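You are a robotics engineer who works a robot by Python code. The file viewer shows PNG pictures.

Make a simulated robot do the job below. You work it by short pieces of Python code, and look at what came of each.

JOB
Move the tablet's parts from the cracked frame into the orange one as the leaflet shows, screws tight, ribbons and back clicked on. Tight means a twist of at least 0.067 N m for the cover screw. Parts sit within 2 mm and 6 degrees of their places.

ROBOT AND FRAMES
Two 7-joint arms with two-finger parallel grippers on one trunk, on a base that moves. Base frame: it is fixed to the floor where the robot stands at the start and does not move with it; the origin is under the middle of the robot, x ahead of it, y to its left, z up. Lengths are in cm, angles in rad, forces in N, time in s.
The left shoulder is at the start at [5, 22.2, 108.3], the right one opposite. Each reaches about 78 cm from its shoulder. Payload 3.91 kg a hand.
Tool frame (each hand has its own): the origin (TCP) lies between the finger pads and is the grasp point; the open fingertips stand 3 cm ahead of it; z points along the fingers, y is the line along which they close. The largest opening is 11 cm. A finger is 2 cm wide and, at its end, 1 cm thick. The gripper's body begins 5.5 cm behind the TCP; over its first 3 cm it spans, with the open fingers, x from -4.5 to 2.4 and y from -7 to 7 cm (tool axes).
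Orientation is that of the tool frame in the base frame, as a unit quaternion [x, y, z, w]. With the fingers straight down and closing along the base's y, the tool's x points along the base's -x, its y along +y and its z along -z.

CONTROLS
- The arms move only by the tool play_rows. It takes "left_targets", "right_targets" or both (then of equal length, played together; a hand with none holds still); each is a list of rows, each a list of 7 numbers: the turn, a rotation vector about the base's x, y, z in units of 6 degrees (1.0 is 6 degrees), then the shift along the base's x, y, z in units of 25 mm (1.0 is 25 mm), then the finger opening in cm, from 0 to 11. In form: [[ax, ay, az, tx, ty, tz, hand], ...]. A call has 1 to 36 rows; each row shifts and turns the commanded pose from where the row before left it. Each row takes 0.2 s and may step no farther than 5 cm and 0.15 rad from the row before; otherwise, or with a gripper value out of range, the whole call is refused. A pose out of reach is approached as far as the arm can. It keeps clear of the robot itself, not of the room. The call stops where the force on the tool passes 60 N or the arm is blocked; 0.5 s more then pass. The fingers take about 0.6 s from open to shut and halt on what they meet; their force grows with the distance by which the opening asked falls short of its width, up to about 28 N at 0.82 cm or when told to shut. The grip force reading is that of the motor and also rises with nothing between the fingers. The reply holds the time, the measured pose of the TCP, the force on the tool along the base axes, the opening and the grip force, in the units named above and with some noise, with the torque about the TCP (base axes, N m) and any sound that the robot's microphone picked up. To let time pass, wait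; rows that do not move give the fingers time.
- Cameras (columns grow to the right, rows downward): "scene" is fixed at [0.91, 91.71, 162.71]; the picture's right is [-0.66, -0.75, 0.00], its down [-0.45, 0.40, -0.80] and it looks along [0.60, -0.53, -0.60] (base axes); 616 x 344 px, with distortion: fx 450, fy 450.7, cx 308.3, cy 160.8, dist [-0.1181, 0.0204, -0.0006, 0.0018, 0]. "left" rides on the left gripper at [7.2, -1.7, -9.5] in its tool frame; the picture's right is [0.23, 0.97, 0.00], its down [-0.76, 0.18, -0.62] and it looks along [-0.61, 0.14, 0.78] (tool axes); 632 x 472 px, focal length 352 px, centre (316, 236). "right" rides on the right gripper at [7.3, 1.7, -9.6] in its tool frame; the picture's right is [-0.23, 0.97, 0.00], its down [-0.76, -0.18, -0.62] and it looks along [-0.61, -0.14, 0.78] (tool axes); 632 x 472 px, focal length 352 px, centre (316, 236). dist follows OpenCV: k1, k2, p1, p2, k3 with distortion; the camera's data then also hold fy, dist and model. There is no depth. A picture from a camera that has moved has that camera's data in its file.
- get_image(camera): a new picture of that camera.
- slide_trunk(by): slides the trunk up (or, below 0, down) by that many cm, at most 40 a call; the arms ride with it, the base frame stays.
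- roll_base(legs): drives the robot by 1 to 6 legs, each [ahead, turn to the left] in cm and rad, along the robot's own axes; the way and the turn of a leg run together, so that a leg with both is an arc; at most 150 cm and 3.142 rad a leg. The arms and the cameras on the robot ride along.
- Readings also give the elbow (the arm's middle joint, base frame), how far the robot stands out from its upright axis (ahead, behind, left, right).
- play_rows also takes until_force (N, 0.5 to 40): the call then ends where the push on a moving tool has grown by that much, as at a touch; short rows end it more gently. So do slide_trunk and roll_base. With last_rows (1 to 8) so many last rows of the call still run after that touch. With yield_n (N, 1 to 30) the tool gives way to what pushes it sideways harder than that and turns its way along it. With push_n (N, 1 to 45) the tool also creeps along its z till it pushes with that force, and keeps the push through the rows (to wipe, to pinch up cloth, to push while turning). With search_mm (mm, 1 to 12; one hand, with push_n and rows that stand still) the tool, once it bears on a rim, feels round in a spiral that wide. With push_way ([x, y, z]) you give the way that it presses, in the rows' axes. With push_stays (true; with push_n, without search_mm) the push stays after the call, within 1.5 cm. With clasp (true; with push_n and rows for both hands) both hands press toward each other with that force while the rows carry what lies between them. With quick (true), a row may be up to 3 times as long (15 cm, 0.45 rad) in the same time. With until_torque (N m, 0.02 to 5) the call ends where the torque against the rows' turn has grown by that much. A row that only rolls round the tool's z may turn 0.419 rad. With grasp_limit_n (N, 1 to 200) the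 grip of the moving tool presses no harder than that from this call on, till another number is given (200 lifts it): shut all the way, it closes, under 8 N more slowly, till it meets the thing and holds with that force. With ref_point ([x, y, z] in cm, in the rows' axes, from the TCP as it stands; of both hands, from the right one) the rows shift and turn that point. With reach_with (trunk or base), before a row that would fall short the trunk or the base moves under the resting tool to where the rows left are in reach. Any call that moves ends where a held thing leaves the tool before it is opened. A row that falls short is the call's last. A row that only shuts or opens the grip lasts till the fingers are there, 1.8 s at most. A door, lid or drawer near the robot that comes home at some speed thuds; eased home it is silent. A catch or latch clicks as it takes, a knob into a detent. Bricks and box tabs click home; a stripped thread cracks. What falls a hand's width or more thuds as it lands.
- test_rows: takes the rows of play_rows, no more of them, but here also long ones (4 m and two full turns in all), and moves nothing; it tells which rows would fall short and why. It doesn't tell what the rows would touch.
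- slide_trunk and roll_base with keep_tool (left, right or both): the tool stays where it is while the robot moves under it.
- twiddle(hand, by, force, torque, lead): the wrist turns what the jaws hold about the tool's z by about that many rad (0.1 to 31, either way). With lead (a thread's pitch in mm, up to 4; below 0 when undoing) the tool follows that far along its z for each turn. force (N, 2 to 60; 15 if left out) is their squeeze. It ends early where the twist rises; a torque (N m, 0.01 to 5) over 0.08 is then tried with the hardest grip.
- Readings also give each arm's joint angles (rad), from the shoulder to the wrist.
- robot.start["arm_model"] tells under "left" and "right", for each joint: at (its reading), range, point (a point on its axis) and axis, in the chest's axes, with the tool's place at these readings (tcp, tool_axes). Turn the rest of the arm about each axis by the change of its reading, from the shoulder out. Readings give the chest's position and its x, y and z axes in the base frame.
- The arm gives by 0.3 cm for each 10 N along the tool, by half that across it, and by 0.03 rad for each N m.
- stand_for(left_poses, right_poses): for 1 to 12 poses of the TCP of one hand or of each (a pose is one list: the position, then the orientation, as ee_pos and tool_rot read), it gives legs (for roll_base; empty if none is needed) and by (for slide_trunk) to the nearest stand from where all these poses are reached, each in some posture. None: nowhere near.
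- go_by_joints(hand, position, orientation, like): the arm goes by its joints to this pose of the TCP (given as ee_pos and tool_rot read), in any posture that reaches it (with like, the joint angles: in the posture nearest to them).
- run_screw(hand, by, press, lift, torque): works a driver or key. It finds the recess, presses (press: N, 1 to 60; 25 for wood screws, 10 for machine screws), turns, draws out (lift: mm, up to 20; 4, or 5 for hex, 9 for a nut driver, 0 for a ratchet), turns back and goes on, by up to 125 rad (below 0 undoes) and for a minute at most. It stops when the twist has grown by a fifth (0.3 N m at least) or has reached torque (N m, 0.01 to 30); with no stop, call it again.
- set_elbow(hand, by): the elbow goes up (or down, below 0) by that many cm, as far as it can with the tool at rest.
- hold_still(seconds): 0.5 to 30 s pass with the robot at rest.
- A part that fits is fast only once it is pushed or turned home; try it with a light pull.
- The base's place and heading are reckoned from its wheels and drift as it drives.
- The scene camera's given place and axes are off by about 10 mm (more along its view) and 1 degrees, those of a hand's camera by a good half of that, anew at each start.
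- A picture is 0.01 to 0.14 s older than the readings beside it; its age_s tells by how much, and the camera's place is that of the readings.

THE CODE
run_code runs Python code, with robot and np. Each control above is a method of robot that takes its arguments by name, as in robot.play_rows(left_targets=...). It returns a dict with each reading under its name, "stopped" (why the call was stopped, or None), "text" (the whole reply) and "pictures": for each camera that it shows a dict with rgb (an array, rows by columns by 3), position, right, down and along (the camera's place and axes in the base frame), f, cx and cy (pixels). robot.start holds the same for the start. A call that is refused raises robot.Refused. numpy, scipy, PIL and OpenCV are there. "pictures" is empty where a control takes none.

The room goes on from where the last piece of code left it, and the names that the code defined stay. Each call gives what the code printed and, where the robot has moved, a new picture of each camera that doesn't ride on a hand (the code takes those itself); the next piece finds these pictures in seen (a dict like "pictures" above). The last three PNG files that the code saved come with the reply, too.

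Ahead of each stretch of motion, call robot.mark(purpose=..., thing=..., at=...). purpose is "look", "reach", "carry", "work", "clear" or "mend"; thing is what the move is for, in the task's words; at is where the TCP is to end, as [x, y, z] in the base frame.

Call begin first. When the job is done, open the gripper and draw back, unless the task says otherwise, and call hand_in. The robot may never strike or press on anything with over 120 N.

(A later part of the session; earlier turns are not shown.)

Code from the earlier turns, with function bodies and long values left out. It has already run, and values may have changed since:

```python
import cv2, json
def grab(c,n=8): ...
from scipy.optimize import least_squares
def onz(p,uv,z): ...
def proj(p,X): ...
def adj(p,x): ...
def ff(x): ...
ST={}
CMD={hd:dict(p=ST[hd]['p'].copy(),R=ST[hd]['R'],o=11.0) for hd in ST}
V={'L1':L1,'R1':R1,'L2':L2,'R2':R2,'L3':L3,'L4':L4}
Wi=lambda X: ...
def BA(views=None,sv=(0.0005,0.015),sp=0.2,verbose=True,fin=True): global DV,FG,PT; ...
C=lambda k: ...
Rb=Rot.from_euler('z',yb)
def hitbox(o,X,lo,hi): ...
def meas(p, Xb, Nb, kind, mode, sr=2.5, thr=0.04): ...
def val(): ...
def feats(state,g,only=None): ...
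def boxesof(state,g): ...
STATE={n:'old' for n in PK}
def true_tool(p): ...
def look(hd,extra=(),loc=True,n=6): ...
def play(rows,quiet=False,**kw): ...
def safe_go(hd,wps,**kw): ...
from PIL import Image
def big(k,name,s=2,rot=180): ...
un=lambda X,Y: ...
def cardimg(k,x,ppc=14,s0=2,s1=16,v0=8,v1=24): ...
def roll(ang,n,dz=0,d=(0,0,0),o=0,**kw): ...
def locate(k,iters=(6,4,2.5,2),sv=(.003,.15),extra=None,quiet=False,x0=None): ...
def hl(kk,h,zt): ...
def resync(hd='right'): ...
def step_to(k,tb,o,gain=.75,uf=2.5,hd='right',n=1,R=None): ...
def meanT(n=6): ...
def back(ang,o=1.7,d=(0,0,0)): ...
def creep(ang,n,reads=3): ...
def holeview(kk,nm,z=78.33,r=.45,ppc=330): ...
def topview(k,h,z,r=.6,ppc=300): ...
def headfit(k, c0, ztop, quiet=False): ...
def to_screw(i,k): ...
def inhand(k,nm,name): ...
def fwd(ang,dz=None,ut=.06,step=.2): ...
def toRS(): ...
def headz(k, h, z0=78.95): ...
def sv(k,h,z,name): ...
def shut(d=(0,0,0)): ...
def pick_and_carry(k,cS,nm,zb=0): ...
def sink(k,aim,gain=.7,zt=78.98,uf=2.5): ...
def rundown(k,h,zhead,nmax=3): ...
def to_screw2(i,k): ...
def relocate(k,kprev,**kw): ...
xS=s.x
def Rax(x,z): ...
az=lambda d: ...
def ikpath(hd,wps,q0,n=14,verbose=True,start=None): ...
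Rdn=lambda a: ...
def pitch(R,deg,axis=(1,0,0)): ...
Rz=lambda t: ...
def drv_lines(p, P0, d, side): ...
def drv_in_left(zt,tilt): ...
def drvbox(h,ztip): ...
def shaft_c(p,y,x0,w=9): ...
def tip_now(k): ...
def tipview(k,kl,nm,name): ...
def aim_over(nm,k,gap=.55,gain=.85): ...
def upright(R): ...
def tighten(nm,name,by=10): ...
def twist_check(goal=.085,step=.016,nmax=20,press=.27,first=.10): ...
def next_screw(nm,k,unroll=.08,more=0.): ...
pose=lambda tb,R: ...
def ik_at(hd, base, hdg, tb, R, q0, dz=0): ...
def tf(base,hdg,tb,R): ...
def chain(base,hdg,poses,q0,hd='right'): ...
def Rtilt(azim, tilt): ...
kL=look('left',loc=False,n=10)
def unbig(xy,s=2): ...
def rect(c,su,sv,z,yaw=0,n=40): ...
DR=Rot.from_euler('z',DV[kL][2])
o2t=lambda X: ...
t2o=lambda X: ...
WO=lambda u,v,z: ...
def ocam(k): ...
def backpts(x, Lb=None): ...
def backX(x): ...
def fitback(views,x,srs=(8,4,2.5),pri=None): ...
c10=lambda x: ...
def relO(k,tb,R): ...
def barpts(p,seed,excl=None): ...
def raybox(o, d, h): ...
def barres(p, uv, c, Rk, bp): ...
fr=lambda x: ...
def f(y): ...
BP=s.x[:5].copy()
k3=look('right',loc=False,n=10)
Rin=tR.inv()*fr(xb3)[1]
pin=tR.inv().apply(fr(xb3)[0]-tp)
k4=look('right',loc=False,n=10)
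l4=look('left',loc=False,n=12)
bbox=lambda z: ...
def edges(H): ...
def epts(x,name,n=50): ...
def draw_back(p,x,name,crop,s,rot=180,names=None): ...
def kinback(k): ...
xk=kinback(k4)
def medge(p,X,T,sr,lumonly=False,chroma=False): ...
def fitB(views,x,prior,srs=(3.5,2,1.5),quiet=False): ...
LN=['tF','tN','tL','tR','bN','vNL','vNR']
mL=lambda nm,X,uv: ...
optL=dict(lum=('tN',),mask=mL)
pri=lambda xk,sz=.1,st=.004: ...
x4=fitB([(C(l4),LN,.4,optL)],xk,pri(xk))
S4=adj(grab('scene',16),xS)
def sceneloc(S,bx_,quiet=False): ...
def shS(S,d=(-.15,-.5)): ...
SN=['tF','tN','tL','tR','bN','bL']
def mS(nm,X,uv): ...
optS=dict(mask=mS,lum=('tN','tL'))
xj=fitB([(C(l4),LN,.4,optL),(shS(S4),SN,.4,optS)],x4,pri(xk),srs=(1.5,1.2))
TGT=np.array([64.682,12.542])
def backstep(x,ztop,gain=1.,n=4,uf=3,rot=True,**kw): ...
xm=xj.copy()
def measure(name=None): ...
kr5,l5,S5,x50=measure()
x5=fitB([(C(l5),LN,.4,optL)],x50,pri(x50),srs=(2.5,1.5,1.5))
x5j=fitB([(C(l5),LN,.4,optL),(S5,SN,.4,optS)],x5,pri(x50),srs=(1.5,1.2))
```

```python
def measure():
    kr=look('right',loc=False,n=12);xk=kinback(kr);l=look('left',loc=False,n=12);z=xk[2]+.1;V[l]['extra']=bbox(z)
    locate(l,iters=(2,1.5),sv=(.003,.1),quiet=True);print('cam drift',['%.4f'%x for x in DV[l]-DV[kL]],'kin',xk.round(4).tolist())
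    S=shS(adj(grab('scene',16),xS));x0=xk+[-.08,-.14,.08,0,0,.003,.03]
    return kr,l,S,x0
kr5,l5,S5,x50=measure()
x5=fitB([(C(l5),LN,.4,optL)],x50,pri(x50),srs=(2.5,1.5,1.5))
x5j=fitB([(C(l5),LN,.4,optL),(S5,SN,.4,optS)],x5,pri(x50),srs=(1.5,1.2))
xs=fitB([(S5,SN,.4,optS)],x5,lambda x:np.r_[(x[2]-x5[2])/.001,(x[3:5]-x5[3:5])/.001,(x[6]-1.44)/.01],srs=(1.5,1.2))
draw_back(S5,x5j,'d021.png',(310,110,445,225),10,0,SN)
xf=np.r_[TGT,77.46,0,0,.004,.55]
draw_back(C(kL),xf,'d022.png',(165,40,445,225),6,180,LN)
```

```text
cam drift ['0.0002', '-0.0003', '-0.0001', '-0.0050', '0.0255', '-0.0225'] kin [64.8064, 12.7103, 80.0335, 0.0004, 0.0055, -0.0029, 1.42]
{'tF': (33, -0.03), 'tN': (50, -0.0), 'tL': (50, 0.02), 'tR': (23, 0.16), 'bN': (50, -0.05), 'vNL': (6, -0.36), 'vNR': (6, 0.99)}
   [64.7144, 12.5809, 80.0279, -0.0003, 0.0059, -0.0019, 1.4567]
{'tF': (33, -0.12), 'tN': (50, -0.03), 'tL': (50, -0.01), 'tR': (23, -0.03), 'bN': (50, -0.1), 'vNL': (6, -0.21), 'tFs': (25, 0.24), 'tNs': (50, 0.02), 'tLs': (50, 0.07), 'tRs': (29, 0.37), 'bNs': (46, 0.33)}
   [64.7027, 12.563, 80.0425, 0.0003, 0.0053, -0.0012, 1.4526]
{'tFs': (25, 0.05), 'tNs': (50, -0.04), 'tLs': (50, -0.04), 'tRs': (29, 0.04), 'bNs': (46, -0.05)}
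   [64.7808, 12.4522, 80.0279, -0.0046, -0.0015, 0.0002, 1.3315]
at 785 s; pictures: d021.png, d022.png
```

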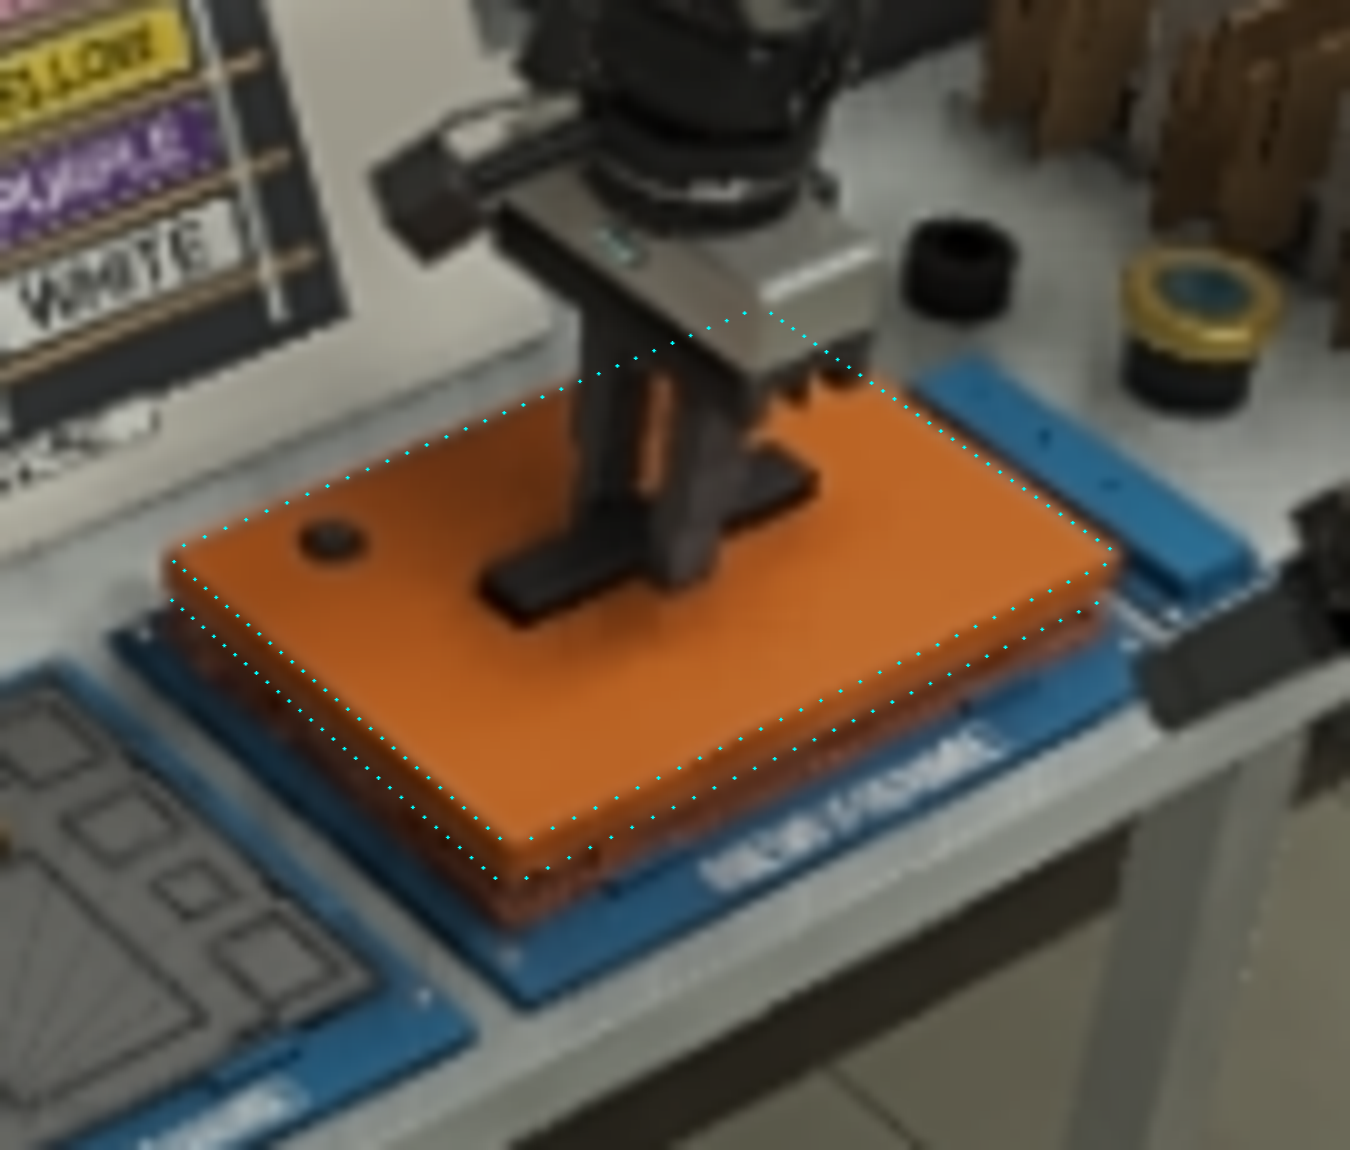

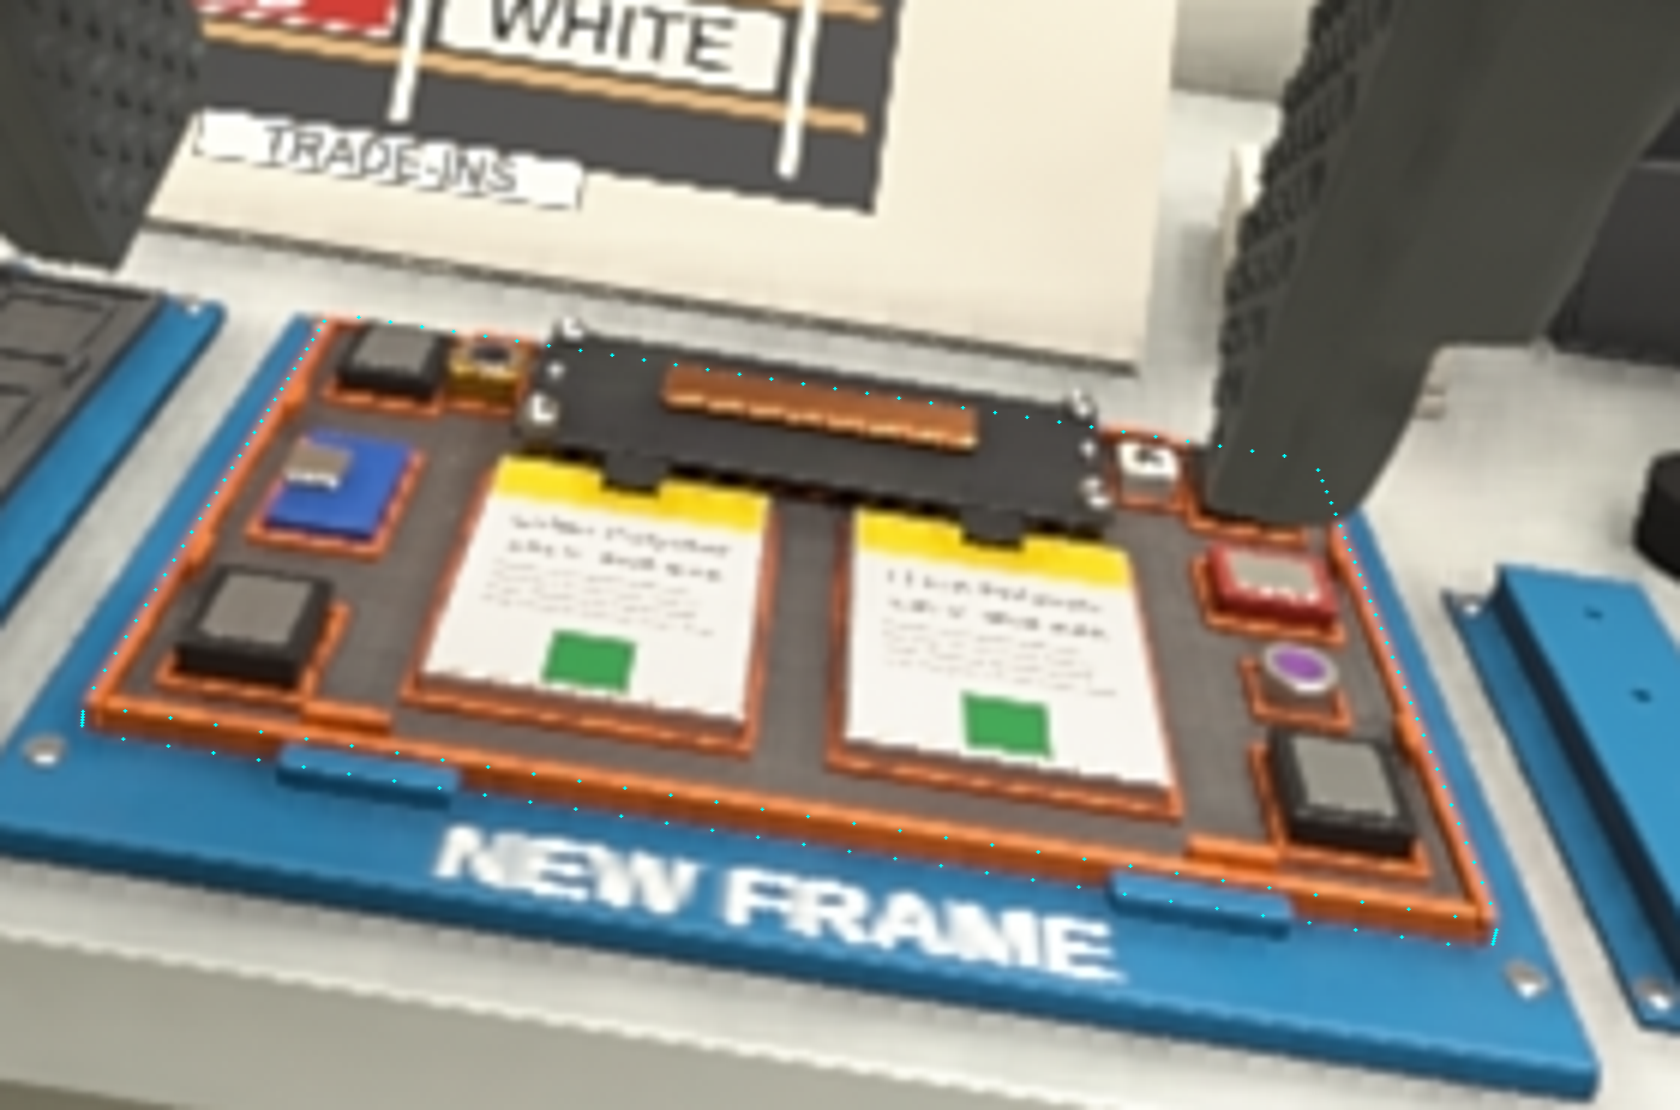

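```python
x=x5j.copy();x[0]=64.71;x[1]=12.57;x[5]=-.0005
zc0=CMD['right']['p'][2]
r=backstep(x,78.6,n=8,uf=3)
print(r['text'][:400]);print('cmd dz',CMD['right']['p'][2]-zc0)
kr6,l6,S6,x60=measure()
LN2=['tF','tN','tL','tR']
x6=fitB([(C(l6),LN2,.4,optL)],x60,pri(x60),srs=(2.5,1.5,1.5))
draw_back(C(l6),x6,'d023.png',(165,40,445,225),6,180,['tF','tN','tL','tR'])
```

```text
step [-0.03 -0.03 -1.44] [0.   0.   0.04]
right read [63.85 12.19 82.01] F [-0.2  1.2 -1.1] T [-0.09, -0.08, -0.05] open 2.34 gf 27.6 t 786.7
   ['heard: snap', "stopped in row 8 (right hand): the force on the tool changed by as much as was asked; the commanded pose now lies on the row's line, as far along as the tool got"]
clock: 786.7
left_ee_pos: [39.5, 9.81, 96.16]
left_tool_rot: [0.128, 0.938, -0.04, 0.32]
left_wrist_force: [0.1, -0.1, -0.3]
left_torque: [-0.03, -0.03, -0.02]
left_opening: 7.94
left_grasp_force: 0.0
left_joint angles: [1.15, 0.799, -0.965, 2.091, 1.405, -1.307, 0.063]
left_elbow: [2.42, 19.94, 100.3]
right_ee_pos: [64.89, 3.84, 82.01]
right_tool_rot: [0.756, 0.654, 0.002, 0.002]
right_wrist_forc
cmd dz -1.095766863390125
cam drift ['0.0001', '0.0004', '-0.0004', '0.0005', '0.0323', '-0.0046'] kin [64.7839, 12.6392, 78.9394, 0.0013, 0.0013, 0.0043, 1.42]
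{'tF': (33, 0.05), 'tN': (50, -0.03), 'tL': (50, 0.16), 'tR': (25, -0.07)}
   [64.7849, 12.5684, 79.0852, -0.0091, -0.0149, -0.0079, 1.42]
at 787 s; pictures: scene, d023.png
```

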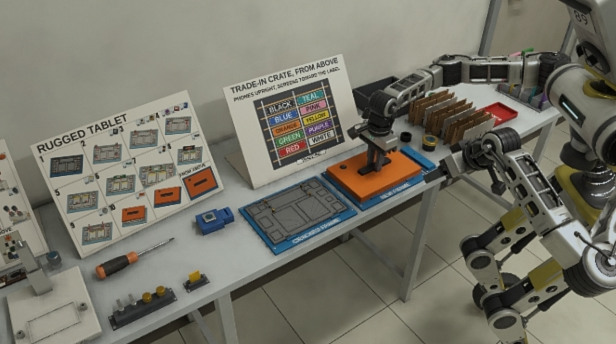

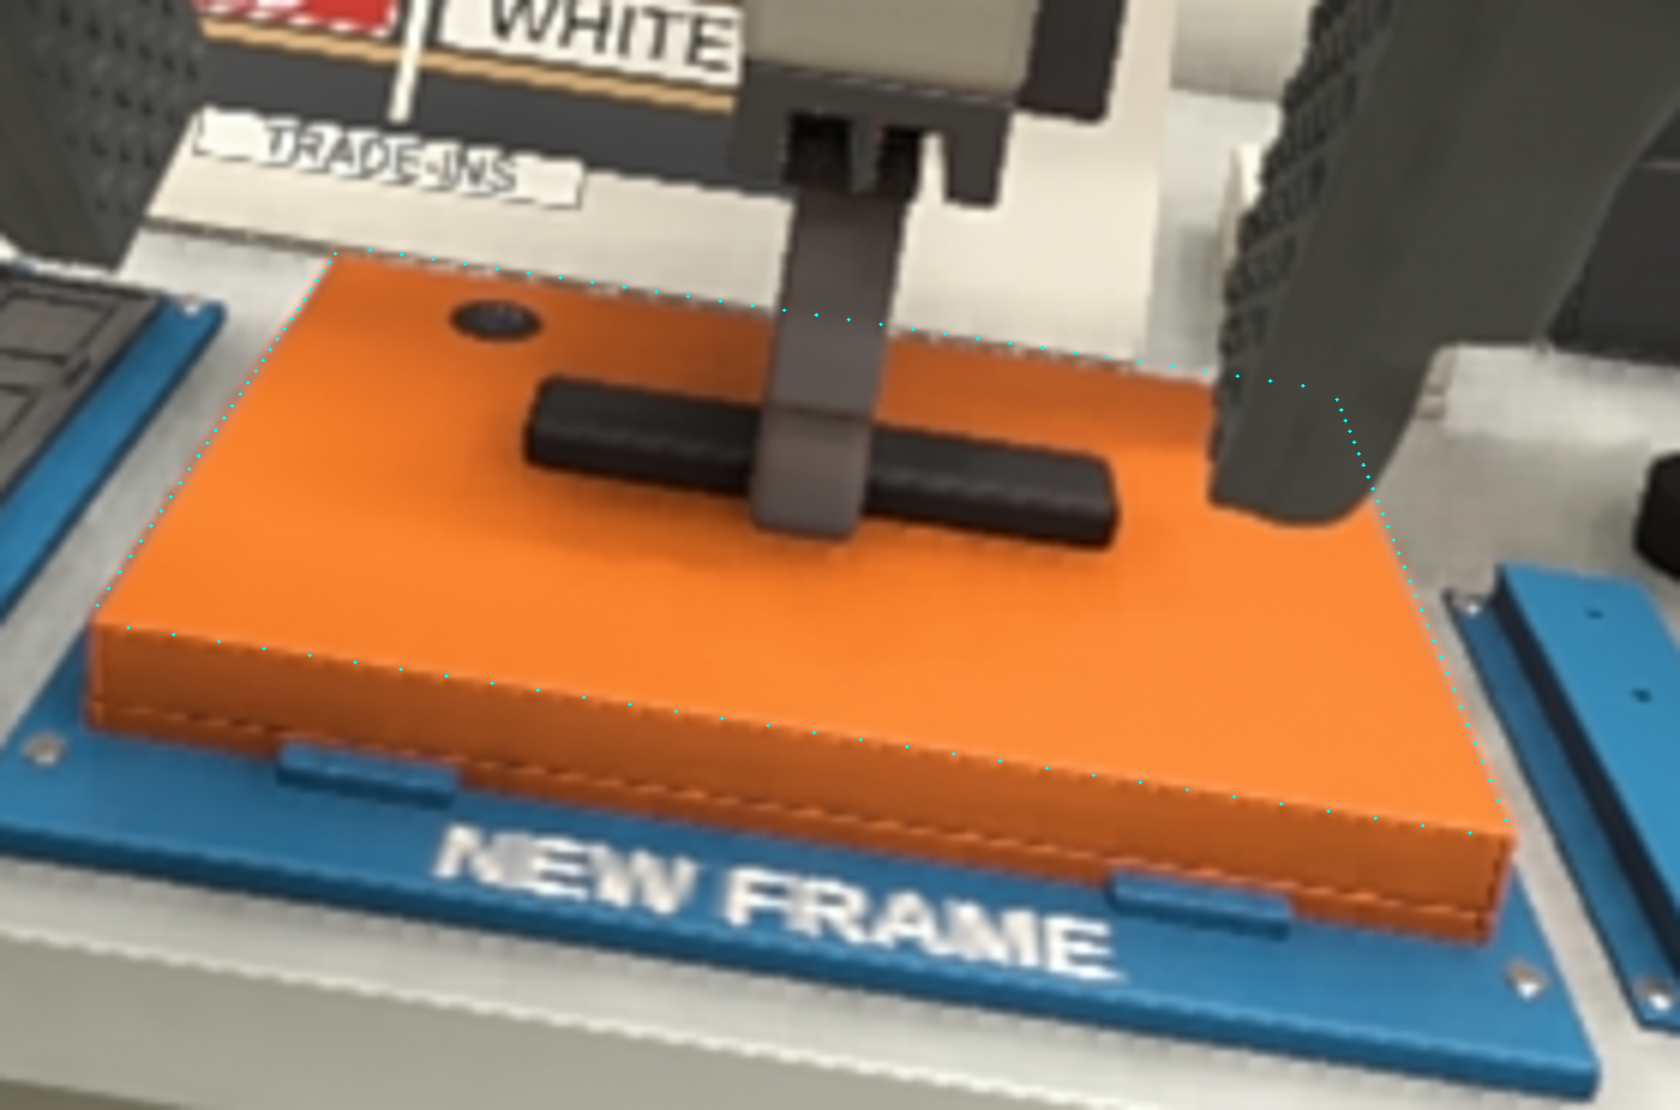

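```python
robot.mark(purpose='work',thing='orange back',at=(CMD['right']['p']-[0,0,.1]).round(1).tolist())
zc=CMD['right']['p'][2]
r=play({'right':[[0,0,0,0,0,-.15/2.5,0]]*4+[[0,0,0,0,0,0,0]]*3},until_force=18)
print('cmd dz',CMD['right']['p'][2]-zc,r.get('right_mean force'))
kr7=look('right',loc=False,n=2);print(kinback(kr7).round(3).tolist())
l7=look('left',loc=False,n=12);V[l7]['extra']=bbox(79);locate(l7,iters=(2,1.5),sv=(.003,.1),quiet=True)
xn=np.r_[TGT,78.91,0,0,.004,1.45]
draw_back(C(l7),xn,'d024.png',(165,40,445,225),6,180,['tF','tN','tL','tR'])
```

```text
right read [63.84 12.19 82.01] F [ 1.8 -3.4  8.7] T [-0.15, -0.01, -0.06] open 2.34 gf 28.1 t 788.3
cmd dz -0.6000000000000227 [1.33, -3.59, 8.59]
[64.784, 12.64, 78.939, 0.001, 0.001, 0.004, 1.42]
at 788 s; pictures: scene, d024.png
```

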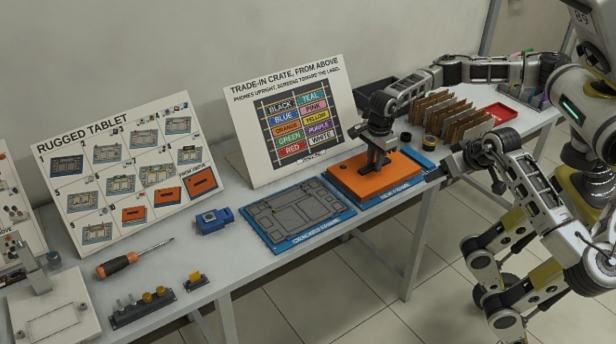

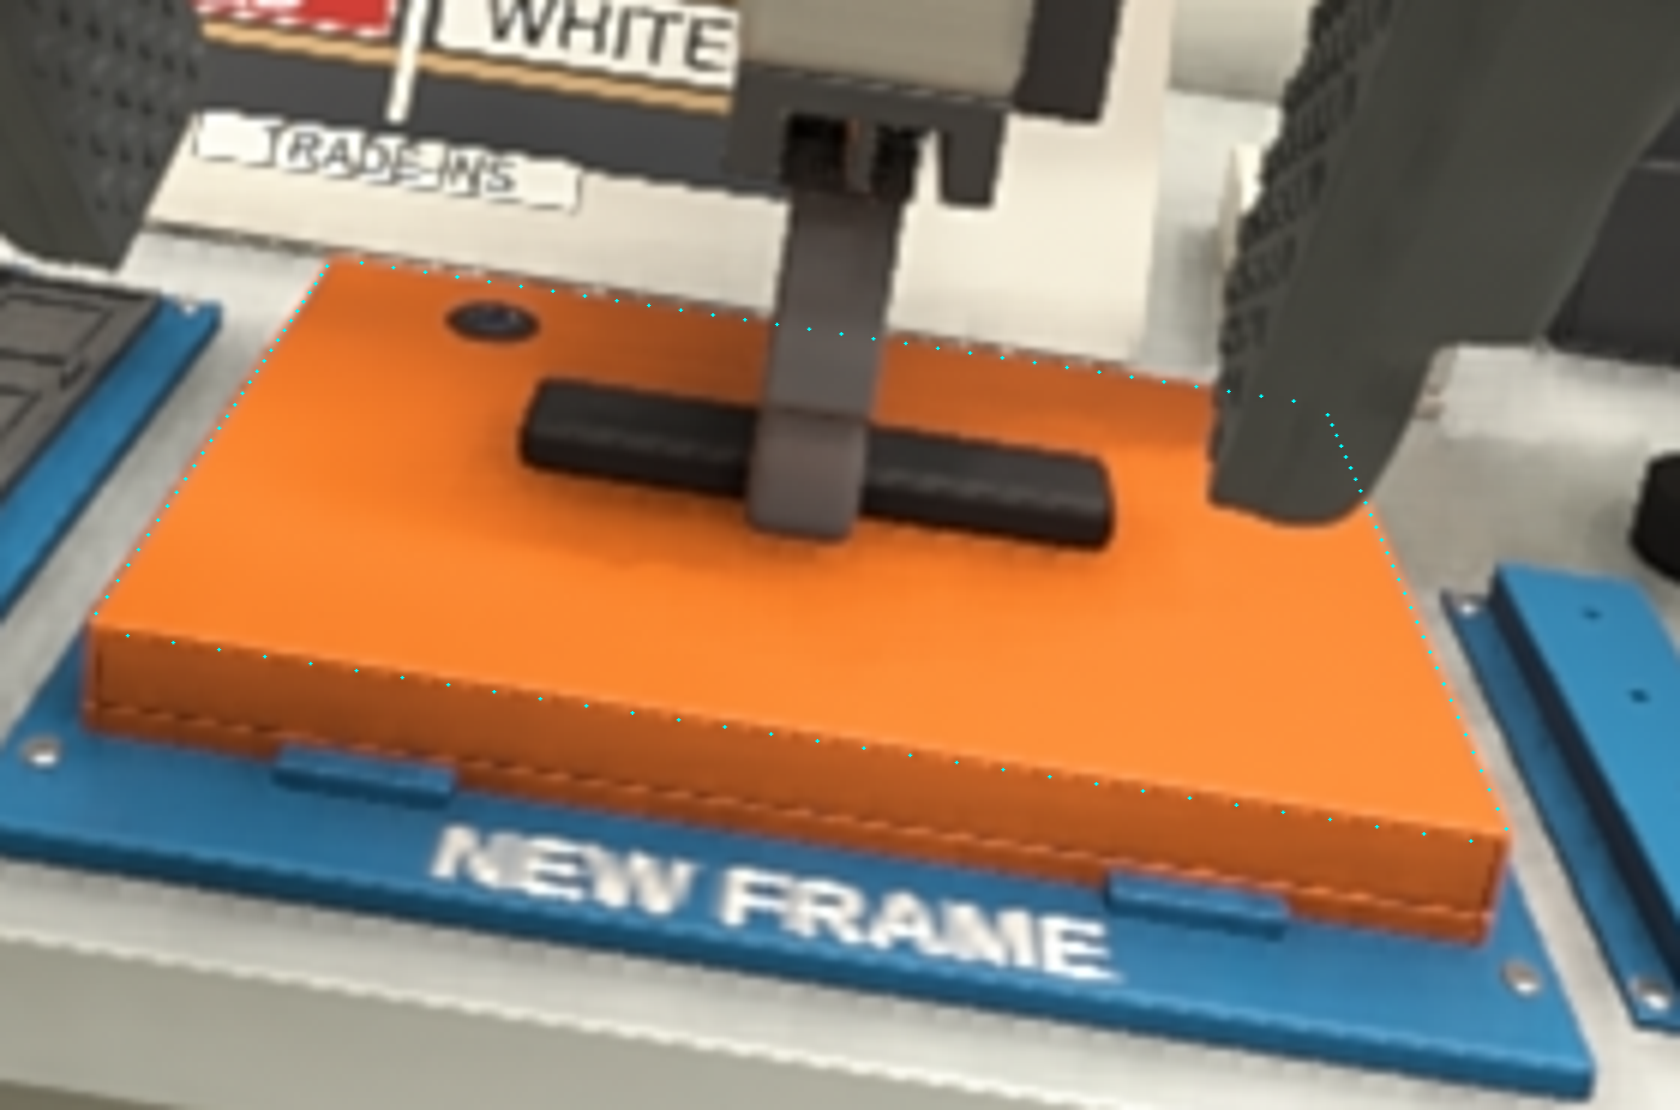

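```python
r=play({'right':[[0,0,0,0,0,-.2/2.5,0]]*2+[[0,0,0,0,0,0,0]]*3},until_force=12)
print('cmd dz',CMD['right']['p'][2]-zc,r.get('right_mean force'))
dz=zc-CMD['right']['p'][2]
r=play({'right':[[0,0,0,0,0,dz/2/2.5,0]]*2+[[0,0,0,0,0,.15/2.5,0]]*2+[[0,0,0,0,0,0,0]]*3})
print('cmd dz',CMD['right']['p'][2]-zc,r.get('right_mean force'))
kr8=look('right',loc=False,n=2);print(kinback(kr8).round(3).tolist())
l8=look('left',loc=False,n=12);V[l8]['extra']=bbox(79);locate(l8,iters=(2,1.5),sv=(.003,.1),quiet=True)
draw_back(C(l8),xn,'d025.png',(165,40,445,225),6,180,['tF','tN','tL','tR'])
```

```text
right read [63.84 12.19 82.01] F [ 2.7 -3.5 13.3] T [-0.24, 0.03, -0.07] open 2.34 gf 28.2 t 789.5
cmd dz -1.0000000000000284 [1.37, -4.19, 13.87]
right read [63.8  12.25 82.63] F [ 0.5  0.4 -1.3] T [-0.01, 0.01, -0.01] open 2.34 gf 27.9 t 791.1
   ['heard: pop']
cmd dz 0.30000000000001137 [0.36, 0.1, -4.11]
[64.643, 12.615, 79.43, 0.002, 0.004, 0.006, 1.42]
at 791 s; pictures: scene, d025.png
```

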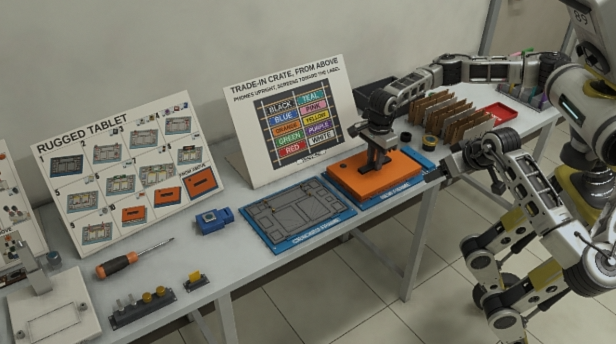

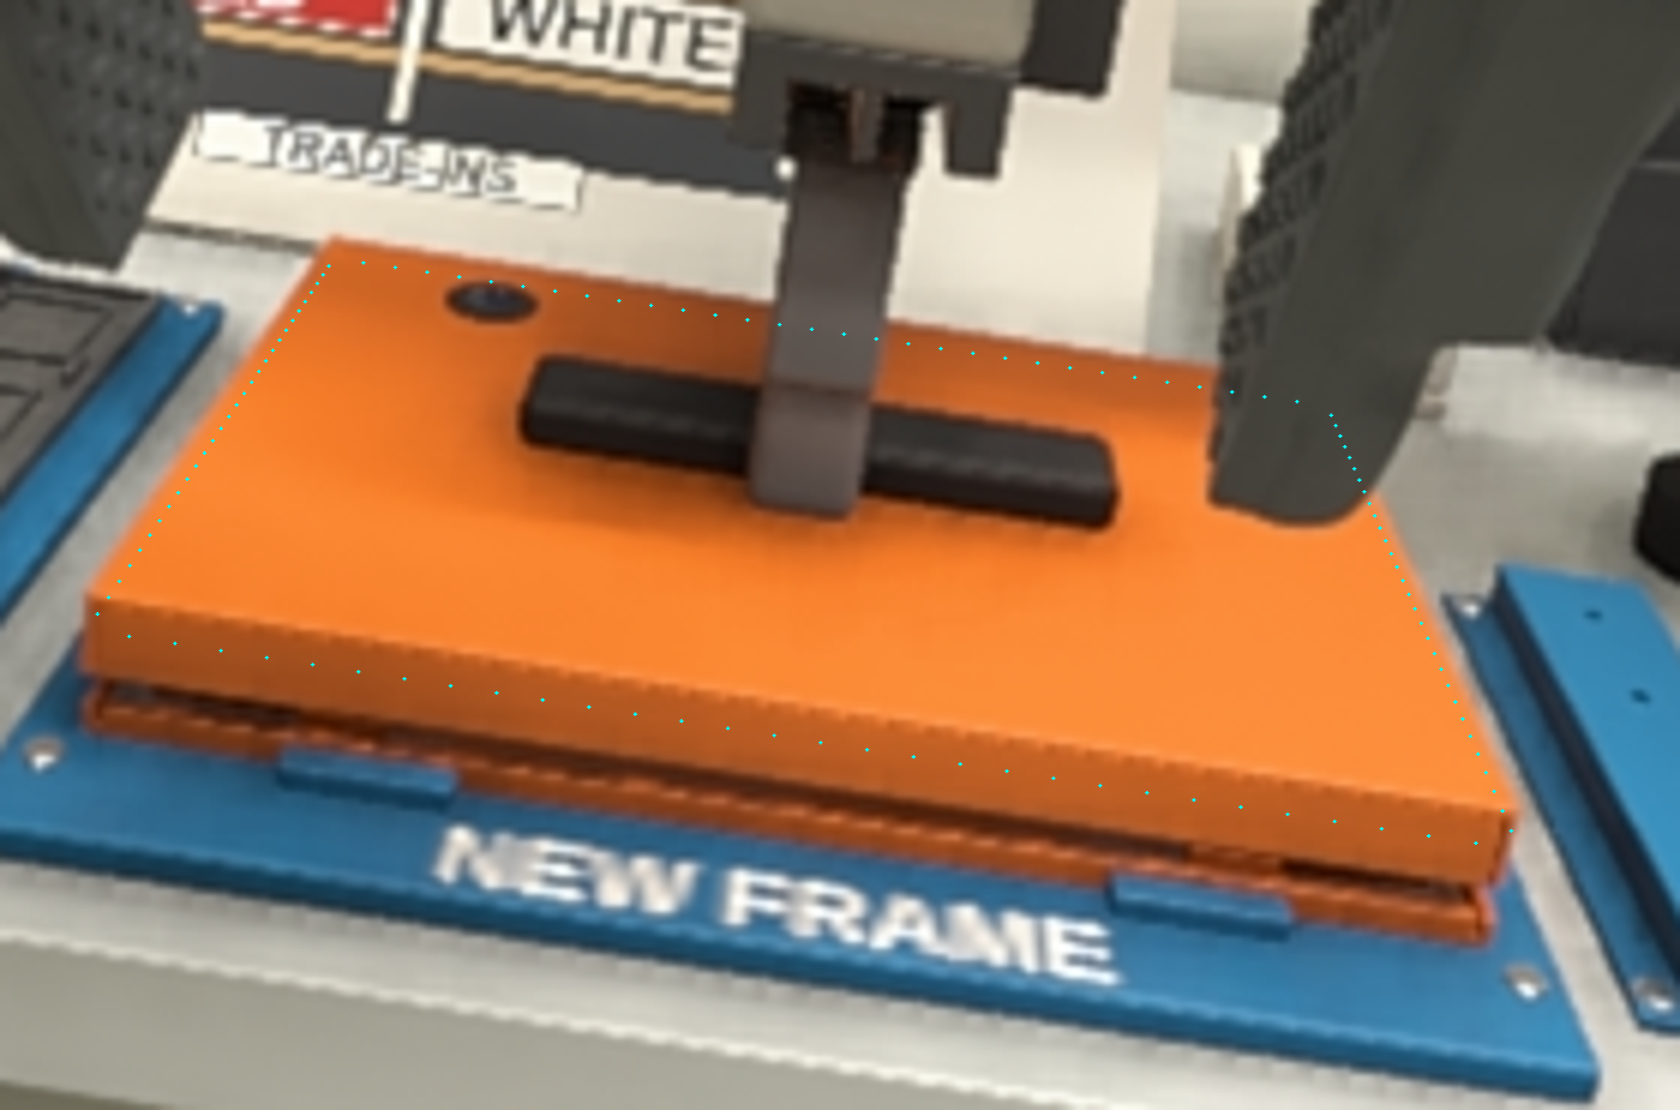

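```python
kr9,l9,S9,x90=measure()
x9=fitB([(C(l9),LN,.4,optL)],x90,pri(x90),srs=(2.5,1.5,1.5))
x9j=fitB([(C(l9),LN,.4,optL),(S9,['tF','tN','tL','tR'],.4,optS)],x9,pri(x90),srs=(1.5,1.2))
big(kr9,'d026.png',2,180)
# has the back shifted in the fingers?
a=V[k4]['rgb'].astype(np.float32);b=V[kr9]['rgb'].astype(np.float32)
for kk in (k3,k4,kr9):
    p=ocam(kk);tp,tR=true_tool(p);c=tp+tR.apply(pin);Rk=tR*Rin
    bb=barpts(p,unbig((700,760)));bb=bb[bb[:,1]<135];print(kk,len(bb),np.round(np.percentile(barres(p,bb,c,Rk,BP),[15,50,85]),2), bb[:,1].min().round(2))
```

```text
cam drift ['0.0006', '-0.0000', '0.0001', '-0.1440', '0.0397', '0.0392'] kin [64.6426, 12.6147, 79.4304, 0.0017, 0.004, 0.0057, 1.42]
{'tF': (33, -0.02), 'tN': (50, 0.0), 'tL': (50, -0.01), 'tR': (25, -0.04), 'bN': (50, -0.02), 'vNL': (3, -0.2)}
   [64.2669, 12.5165, 79.7316, 0.0014, 0.0107, 0.0089, 1.4129]
{'tF': (33, -0.14), 'tN': (50, -0.11), 'tL': (50, -0.14), 'tR': (25, 0.73), 'bN': (50, -0.01), 'vNL': (3, -0.26), 'tFs': (25, 0.38), 'tNs': (50, 0.14), 'tLs': (50, -0.23), 'tRs': (30, 0.15)}
   [64.4196, 12.5638, 79.6632, -0.0025, 0.0074, 0.0048, 1.4309]
R234 158 [-0.38 -0.09  0.29] 8.77
R235 86 [-0.31  0.33  0.46] 8.61
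R247 216 [ -0.08 122.13 143.01] 1.34
at 791 s; pictures: d026.png
```

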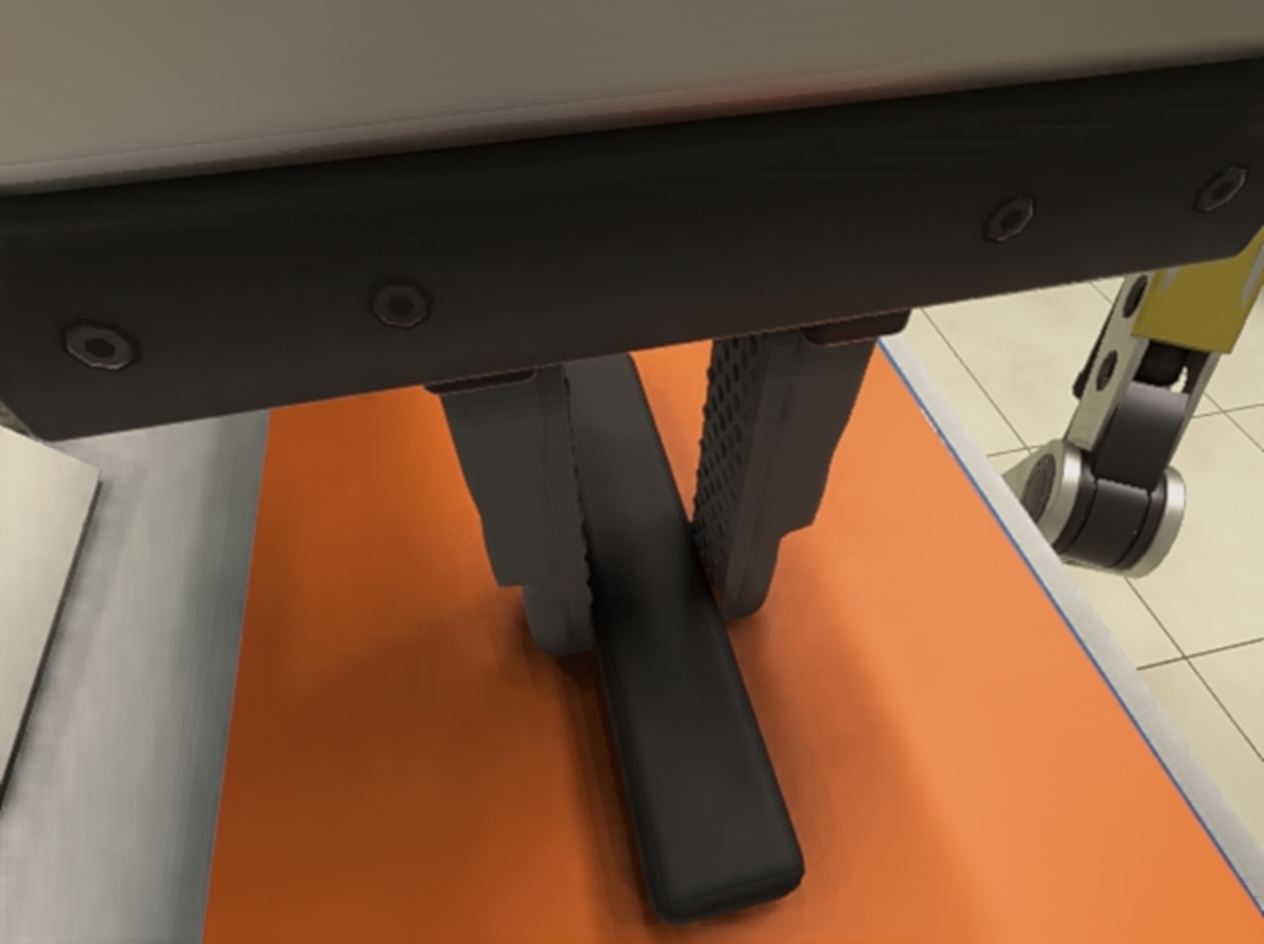

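```python
robot.mark(purpose='mend',thing='orange back',at=(CMD['right']['p']+DR.inv().apply(Rb.apply([.12,.03,-.6]))).round(1).tolist())
d=DR.inv().apply(Rb.apply([.115,.03,0]))
rows=[[0,0,0,d[0]/2.5,d[1]/2.5,-.06/2.5,0]]+[[0,0,0,0,0,-.15/2.5,0]]*7
r=play({'right':rows},until_force=4)
print('cmd dz',CMD['right']['p'][2]-zc)
kr10=look('right',loc=False,n=2);print(kinback(kr10).round(3).tolist())
def relock(l,ref):
    # camera of view l from view ref, by the still parts of the picture
    A=cv2.cvtColor(V[ref]['rgb'],cv2.COLOR_RGB2GRAY);B=cv2.cvtColor(V[l]['rgb'],cv2.COLOR_RGB2GRAY)
    m=np.zeros_like(A);m[20:135,60:175]=255;m[90:175,450:625]=255;m[35:62,180:330]=255;m[62:88,330:450]=255
    c=cv2.goodFeaturesToTrack(A,120,.03,5,mask=m);c2,st,_=cv2.calcOpticalFlowPyrLK(A,B,c,None,winSize=(11,11),maxLevel=1)
    c=c[st[:,0]==1,0];c2=c2[st[:,0]==1,0];p=C(ref);X=onz(p,c,77.)
    def cam(x):
        q=adj(p,np.r_[x,0,0,0]);q['rgb']=V[l]['rgb'];q['cache']={};return q
    s=least_squares(lambda x:(proj(cam(x),X)-c2).ravel()/.15,np.zeros(3),loss='cauchy',x_scale=.001);print('relock',len(c),s.x.round(5).tolist(),np.median(abs(s.fun)).round(2)*.15);return cam(s.x)
l10=look('left',loc=False,n=12);p10=relock(l10,kL)
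draw_back(p10,xn,'d027.png',(165,40,445,225),6,180,['tF','tN','tL','tR'])
```

```text
right read [63.89 12.17 82.13] F [-0.8 -0.9 -2.4] T [-0.06, 0.11, -0.01] open 2.34 gf 27.4 t 792.8
   ['heard: snap', "stopped in row 6 (right hand): the force on the tool changed by as much as was asked; the commanded pose now lies on the row's line, as far along as the tool got"]
cmd dz 0.0899999999999892
[64.806, 12.677, 78.945, 0.001, 0.002, 0.004, 1.42]
relock 90 [-0.0006, 0.00011, 0.00035] 0.081
at 793 s; pictures: scene, d027.png
```

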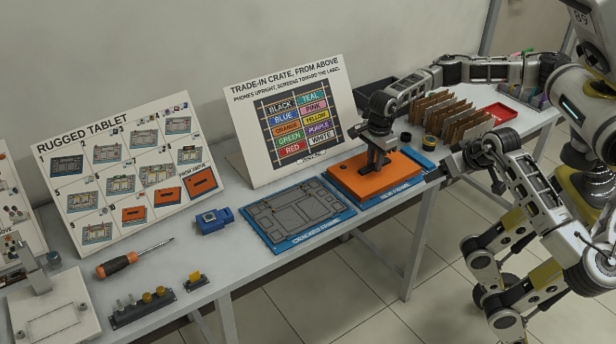

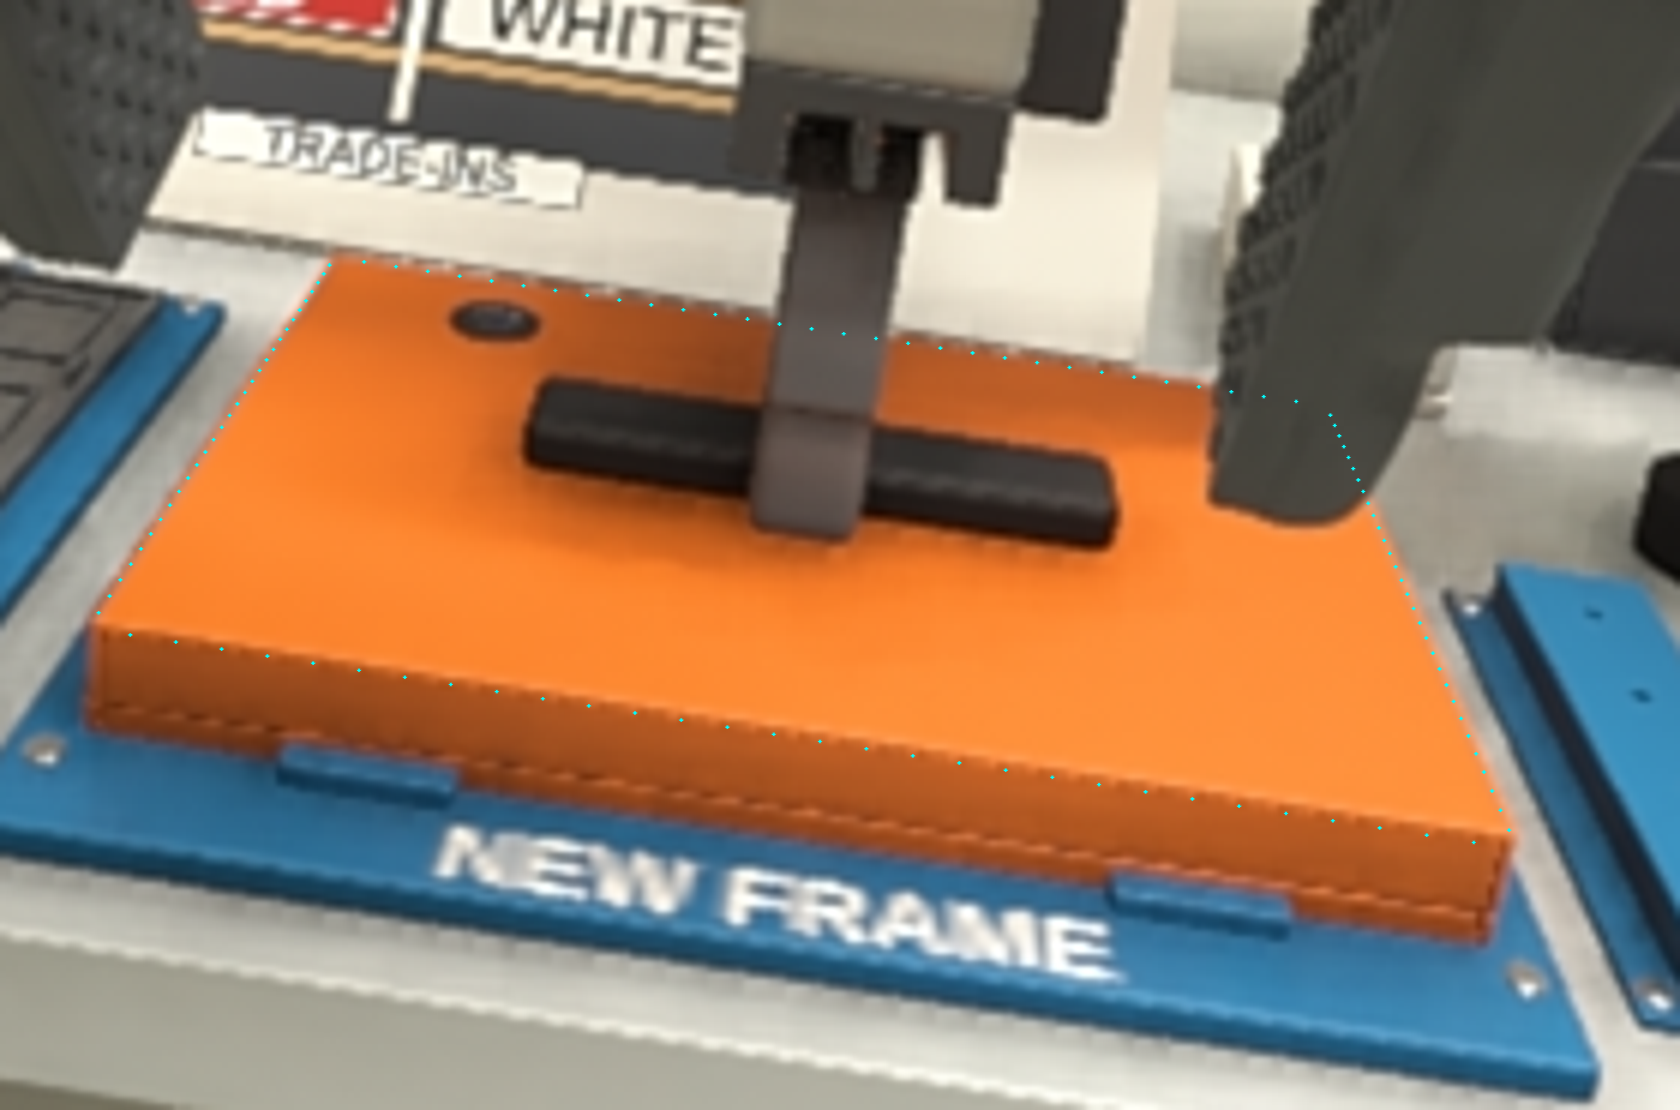

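```python
r=play({'right':[[0,0,0,0,0,-.2/2.5,0]]*2+[[0,0,0,0,0,0,0]]*3},until_force=14)
print(r.get('right_mean force'))
assert 'pop' not in r['text']
pz=CMD['right']['p'].copy()
robot.mark(purpose='clear',thing='orange back',at=WO(57,2,97).round(1).tolist())
r=play({'right':[[0,0,0,0,0,0,4.6]]})
print(ST['right']['o'])
```

```text
right read [63.89 12.17 82.13] F [-1.5 -3.8  2.8] T [-0.02, -0.03, -0.03] open 2.34 gf 28.3 t 793.9
[-2.38, -3.75, 3.48]
right read [63.9  12.18 82.14] F [-0.1  0.3  0.3] T [0.01, -0.03, 0.01] open 4.64 gf 0.1 t 795.0
4.64
at 795 s; pictures: scene
```

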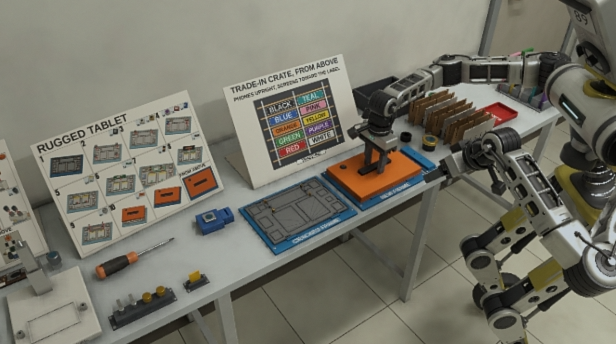

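```python
robot.mark(purpose='clear',thing='orange back',at=WO(62,4,97).round(1).tolist())
r=safe_go('right',[(pz+[0,0,6],CMD['right']['R'],4.6,2),(WO(62,4,97),CMD['right']['R'],7)])
l11=look('left',loc=False,n=14);p11=relock(l11,kL)
S11=shS(adj(grab('scene',16),xS))
xe0=np.r_[TGT,78.99,0,0,.004,1.45]
optE=dict(lum=('tN',),chr=('tF','tL','tR'))
xe=fitB([(p11,['tF','tN','tL','tR'],.4,optE),(S11,['tF','tN','tL','tR'],.4,dict(lum=('tN','tL')))],xe0,lambda x:np.r_[(x[6]-1.45)/.01],srs=(1.5,1.2))
print('off centre (cm)',(xe[:2]-TGT).round(3),'turn deg',np.degrees(xe[3:6]-[0,0,.004]))
Image.fromarray(V[l11]['rgb']).crop((150,30,470,235)).resize((1600,1025),Image.BICUBIC).rotate(180).save('d028.png')
s0=robot.start['pictures']['scene']['rgb']
Image.fromarray(np.vstack([s0,S11['rgb']])).resize((1540,1720),Image.LANCZOS).save('d029.png')
kr11=look('right',loc=False,n=6);big(kr11,'d030.png',2,180)
```

```text
right read [60.92  3.32 97.18] F [ 0.2 -0.1 -0.3] T [0.01, -0.01, 0.0] open 6.95 gf 0.2 t 797.2
relock 90 [-0.00046, 0.0, -1e-05] 0.045
{'tF': (44, -0.11), 'tN': (50, 0.01), 'tL': (50, 0.0), 'tR': (25, -0.27), 'tFs': (50, 0.23), 'tNs': (50, -0.09), 'tLs': (50, 0.09), 'tRs': (50, 0.72)}
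   [64.6795, 12.5301, 79.0427, -0.0056, 0.0008, 0.0022, 1.45]
off centre (cm) [-0.   -0.01] turn deg [-0.32  0.04 -0.1 ]
at 797 s; pictures: scene, d028.png, d029.png, d030.png
```

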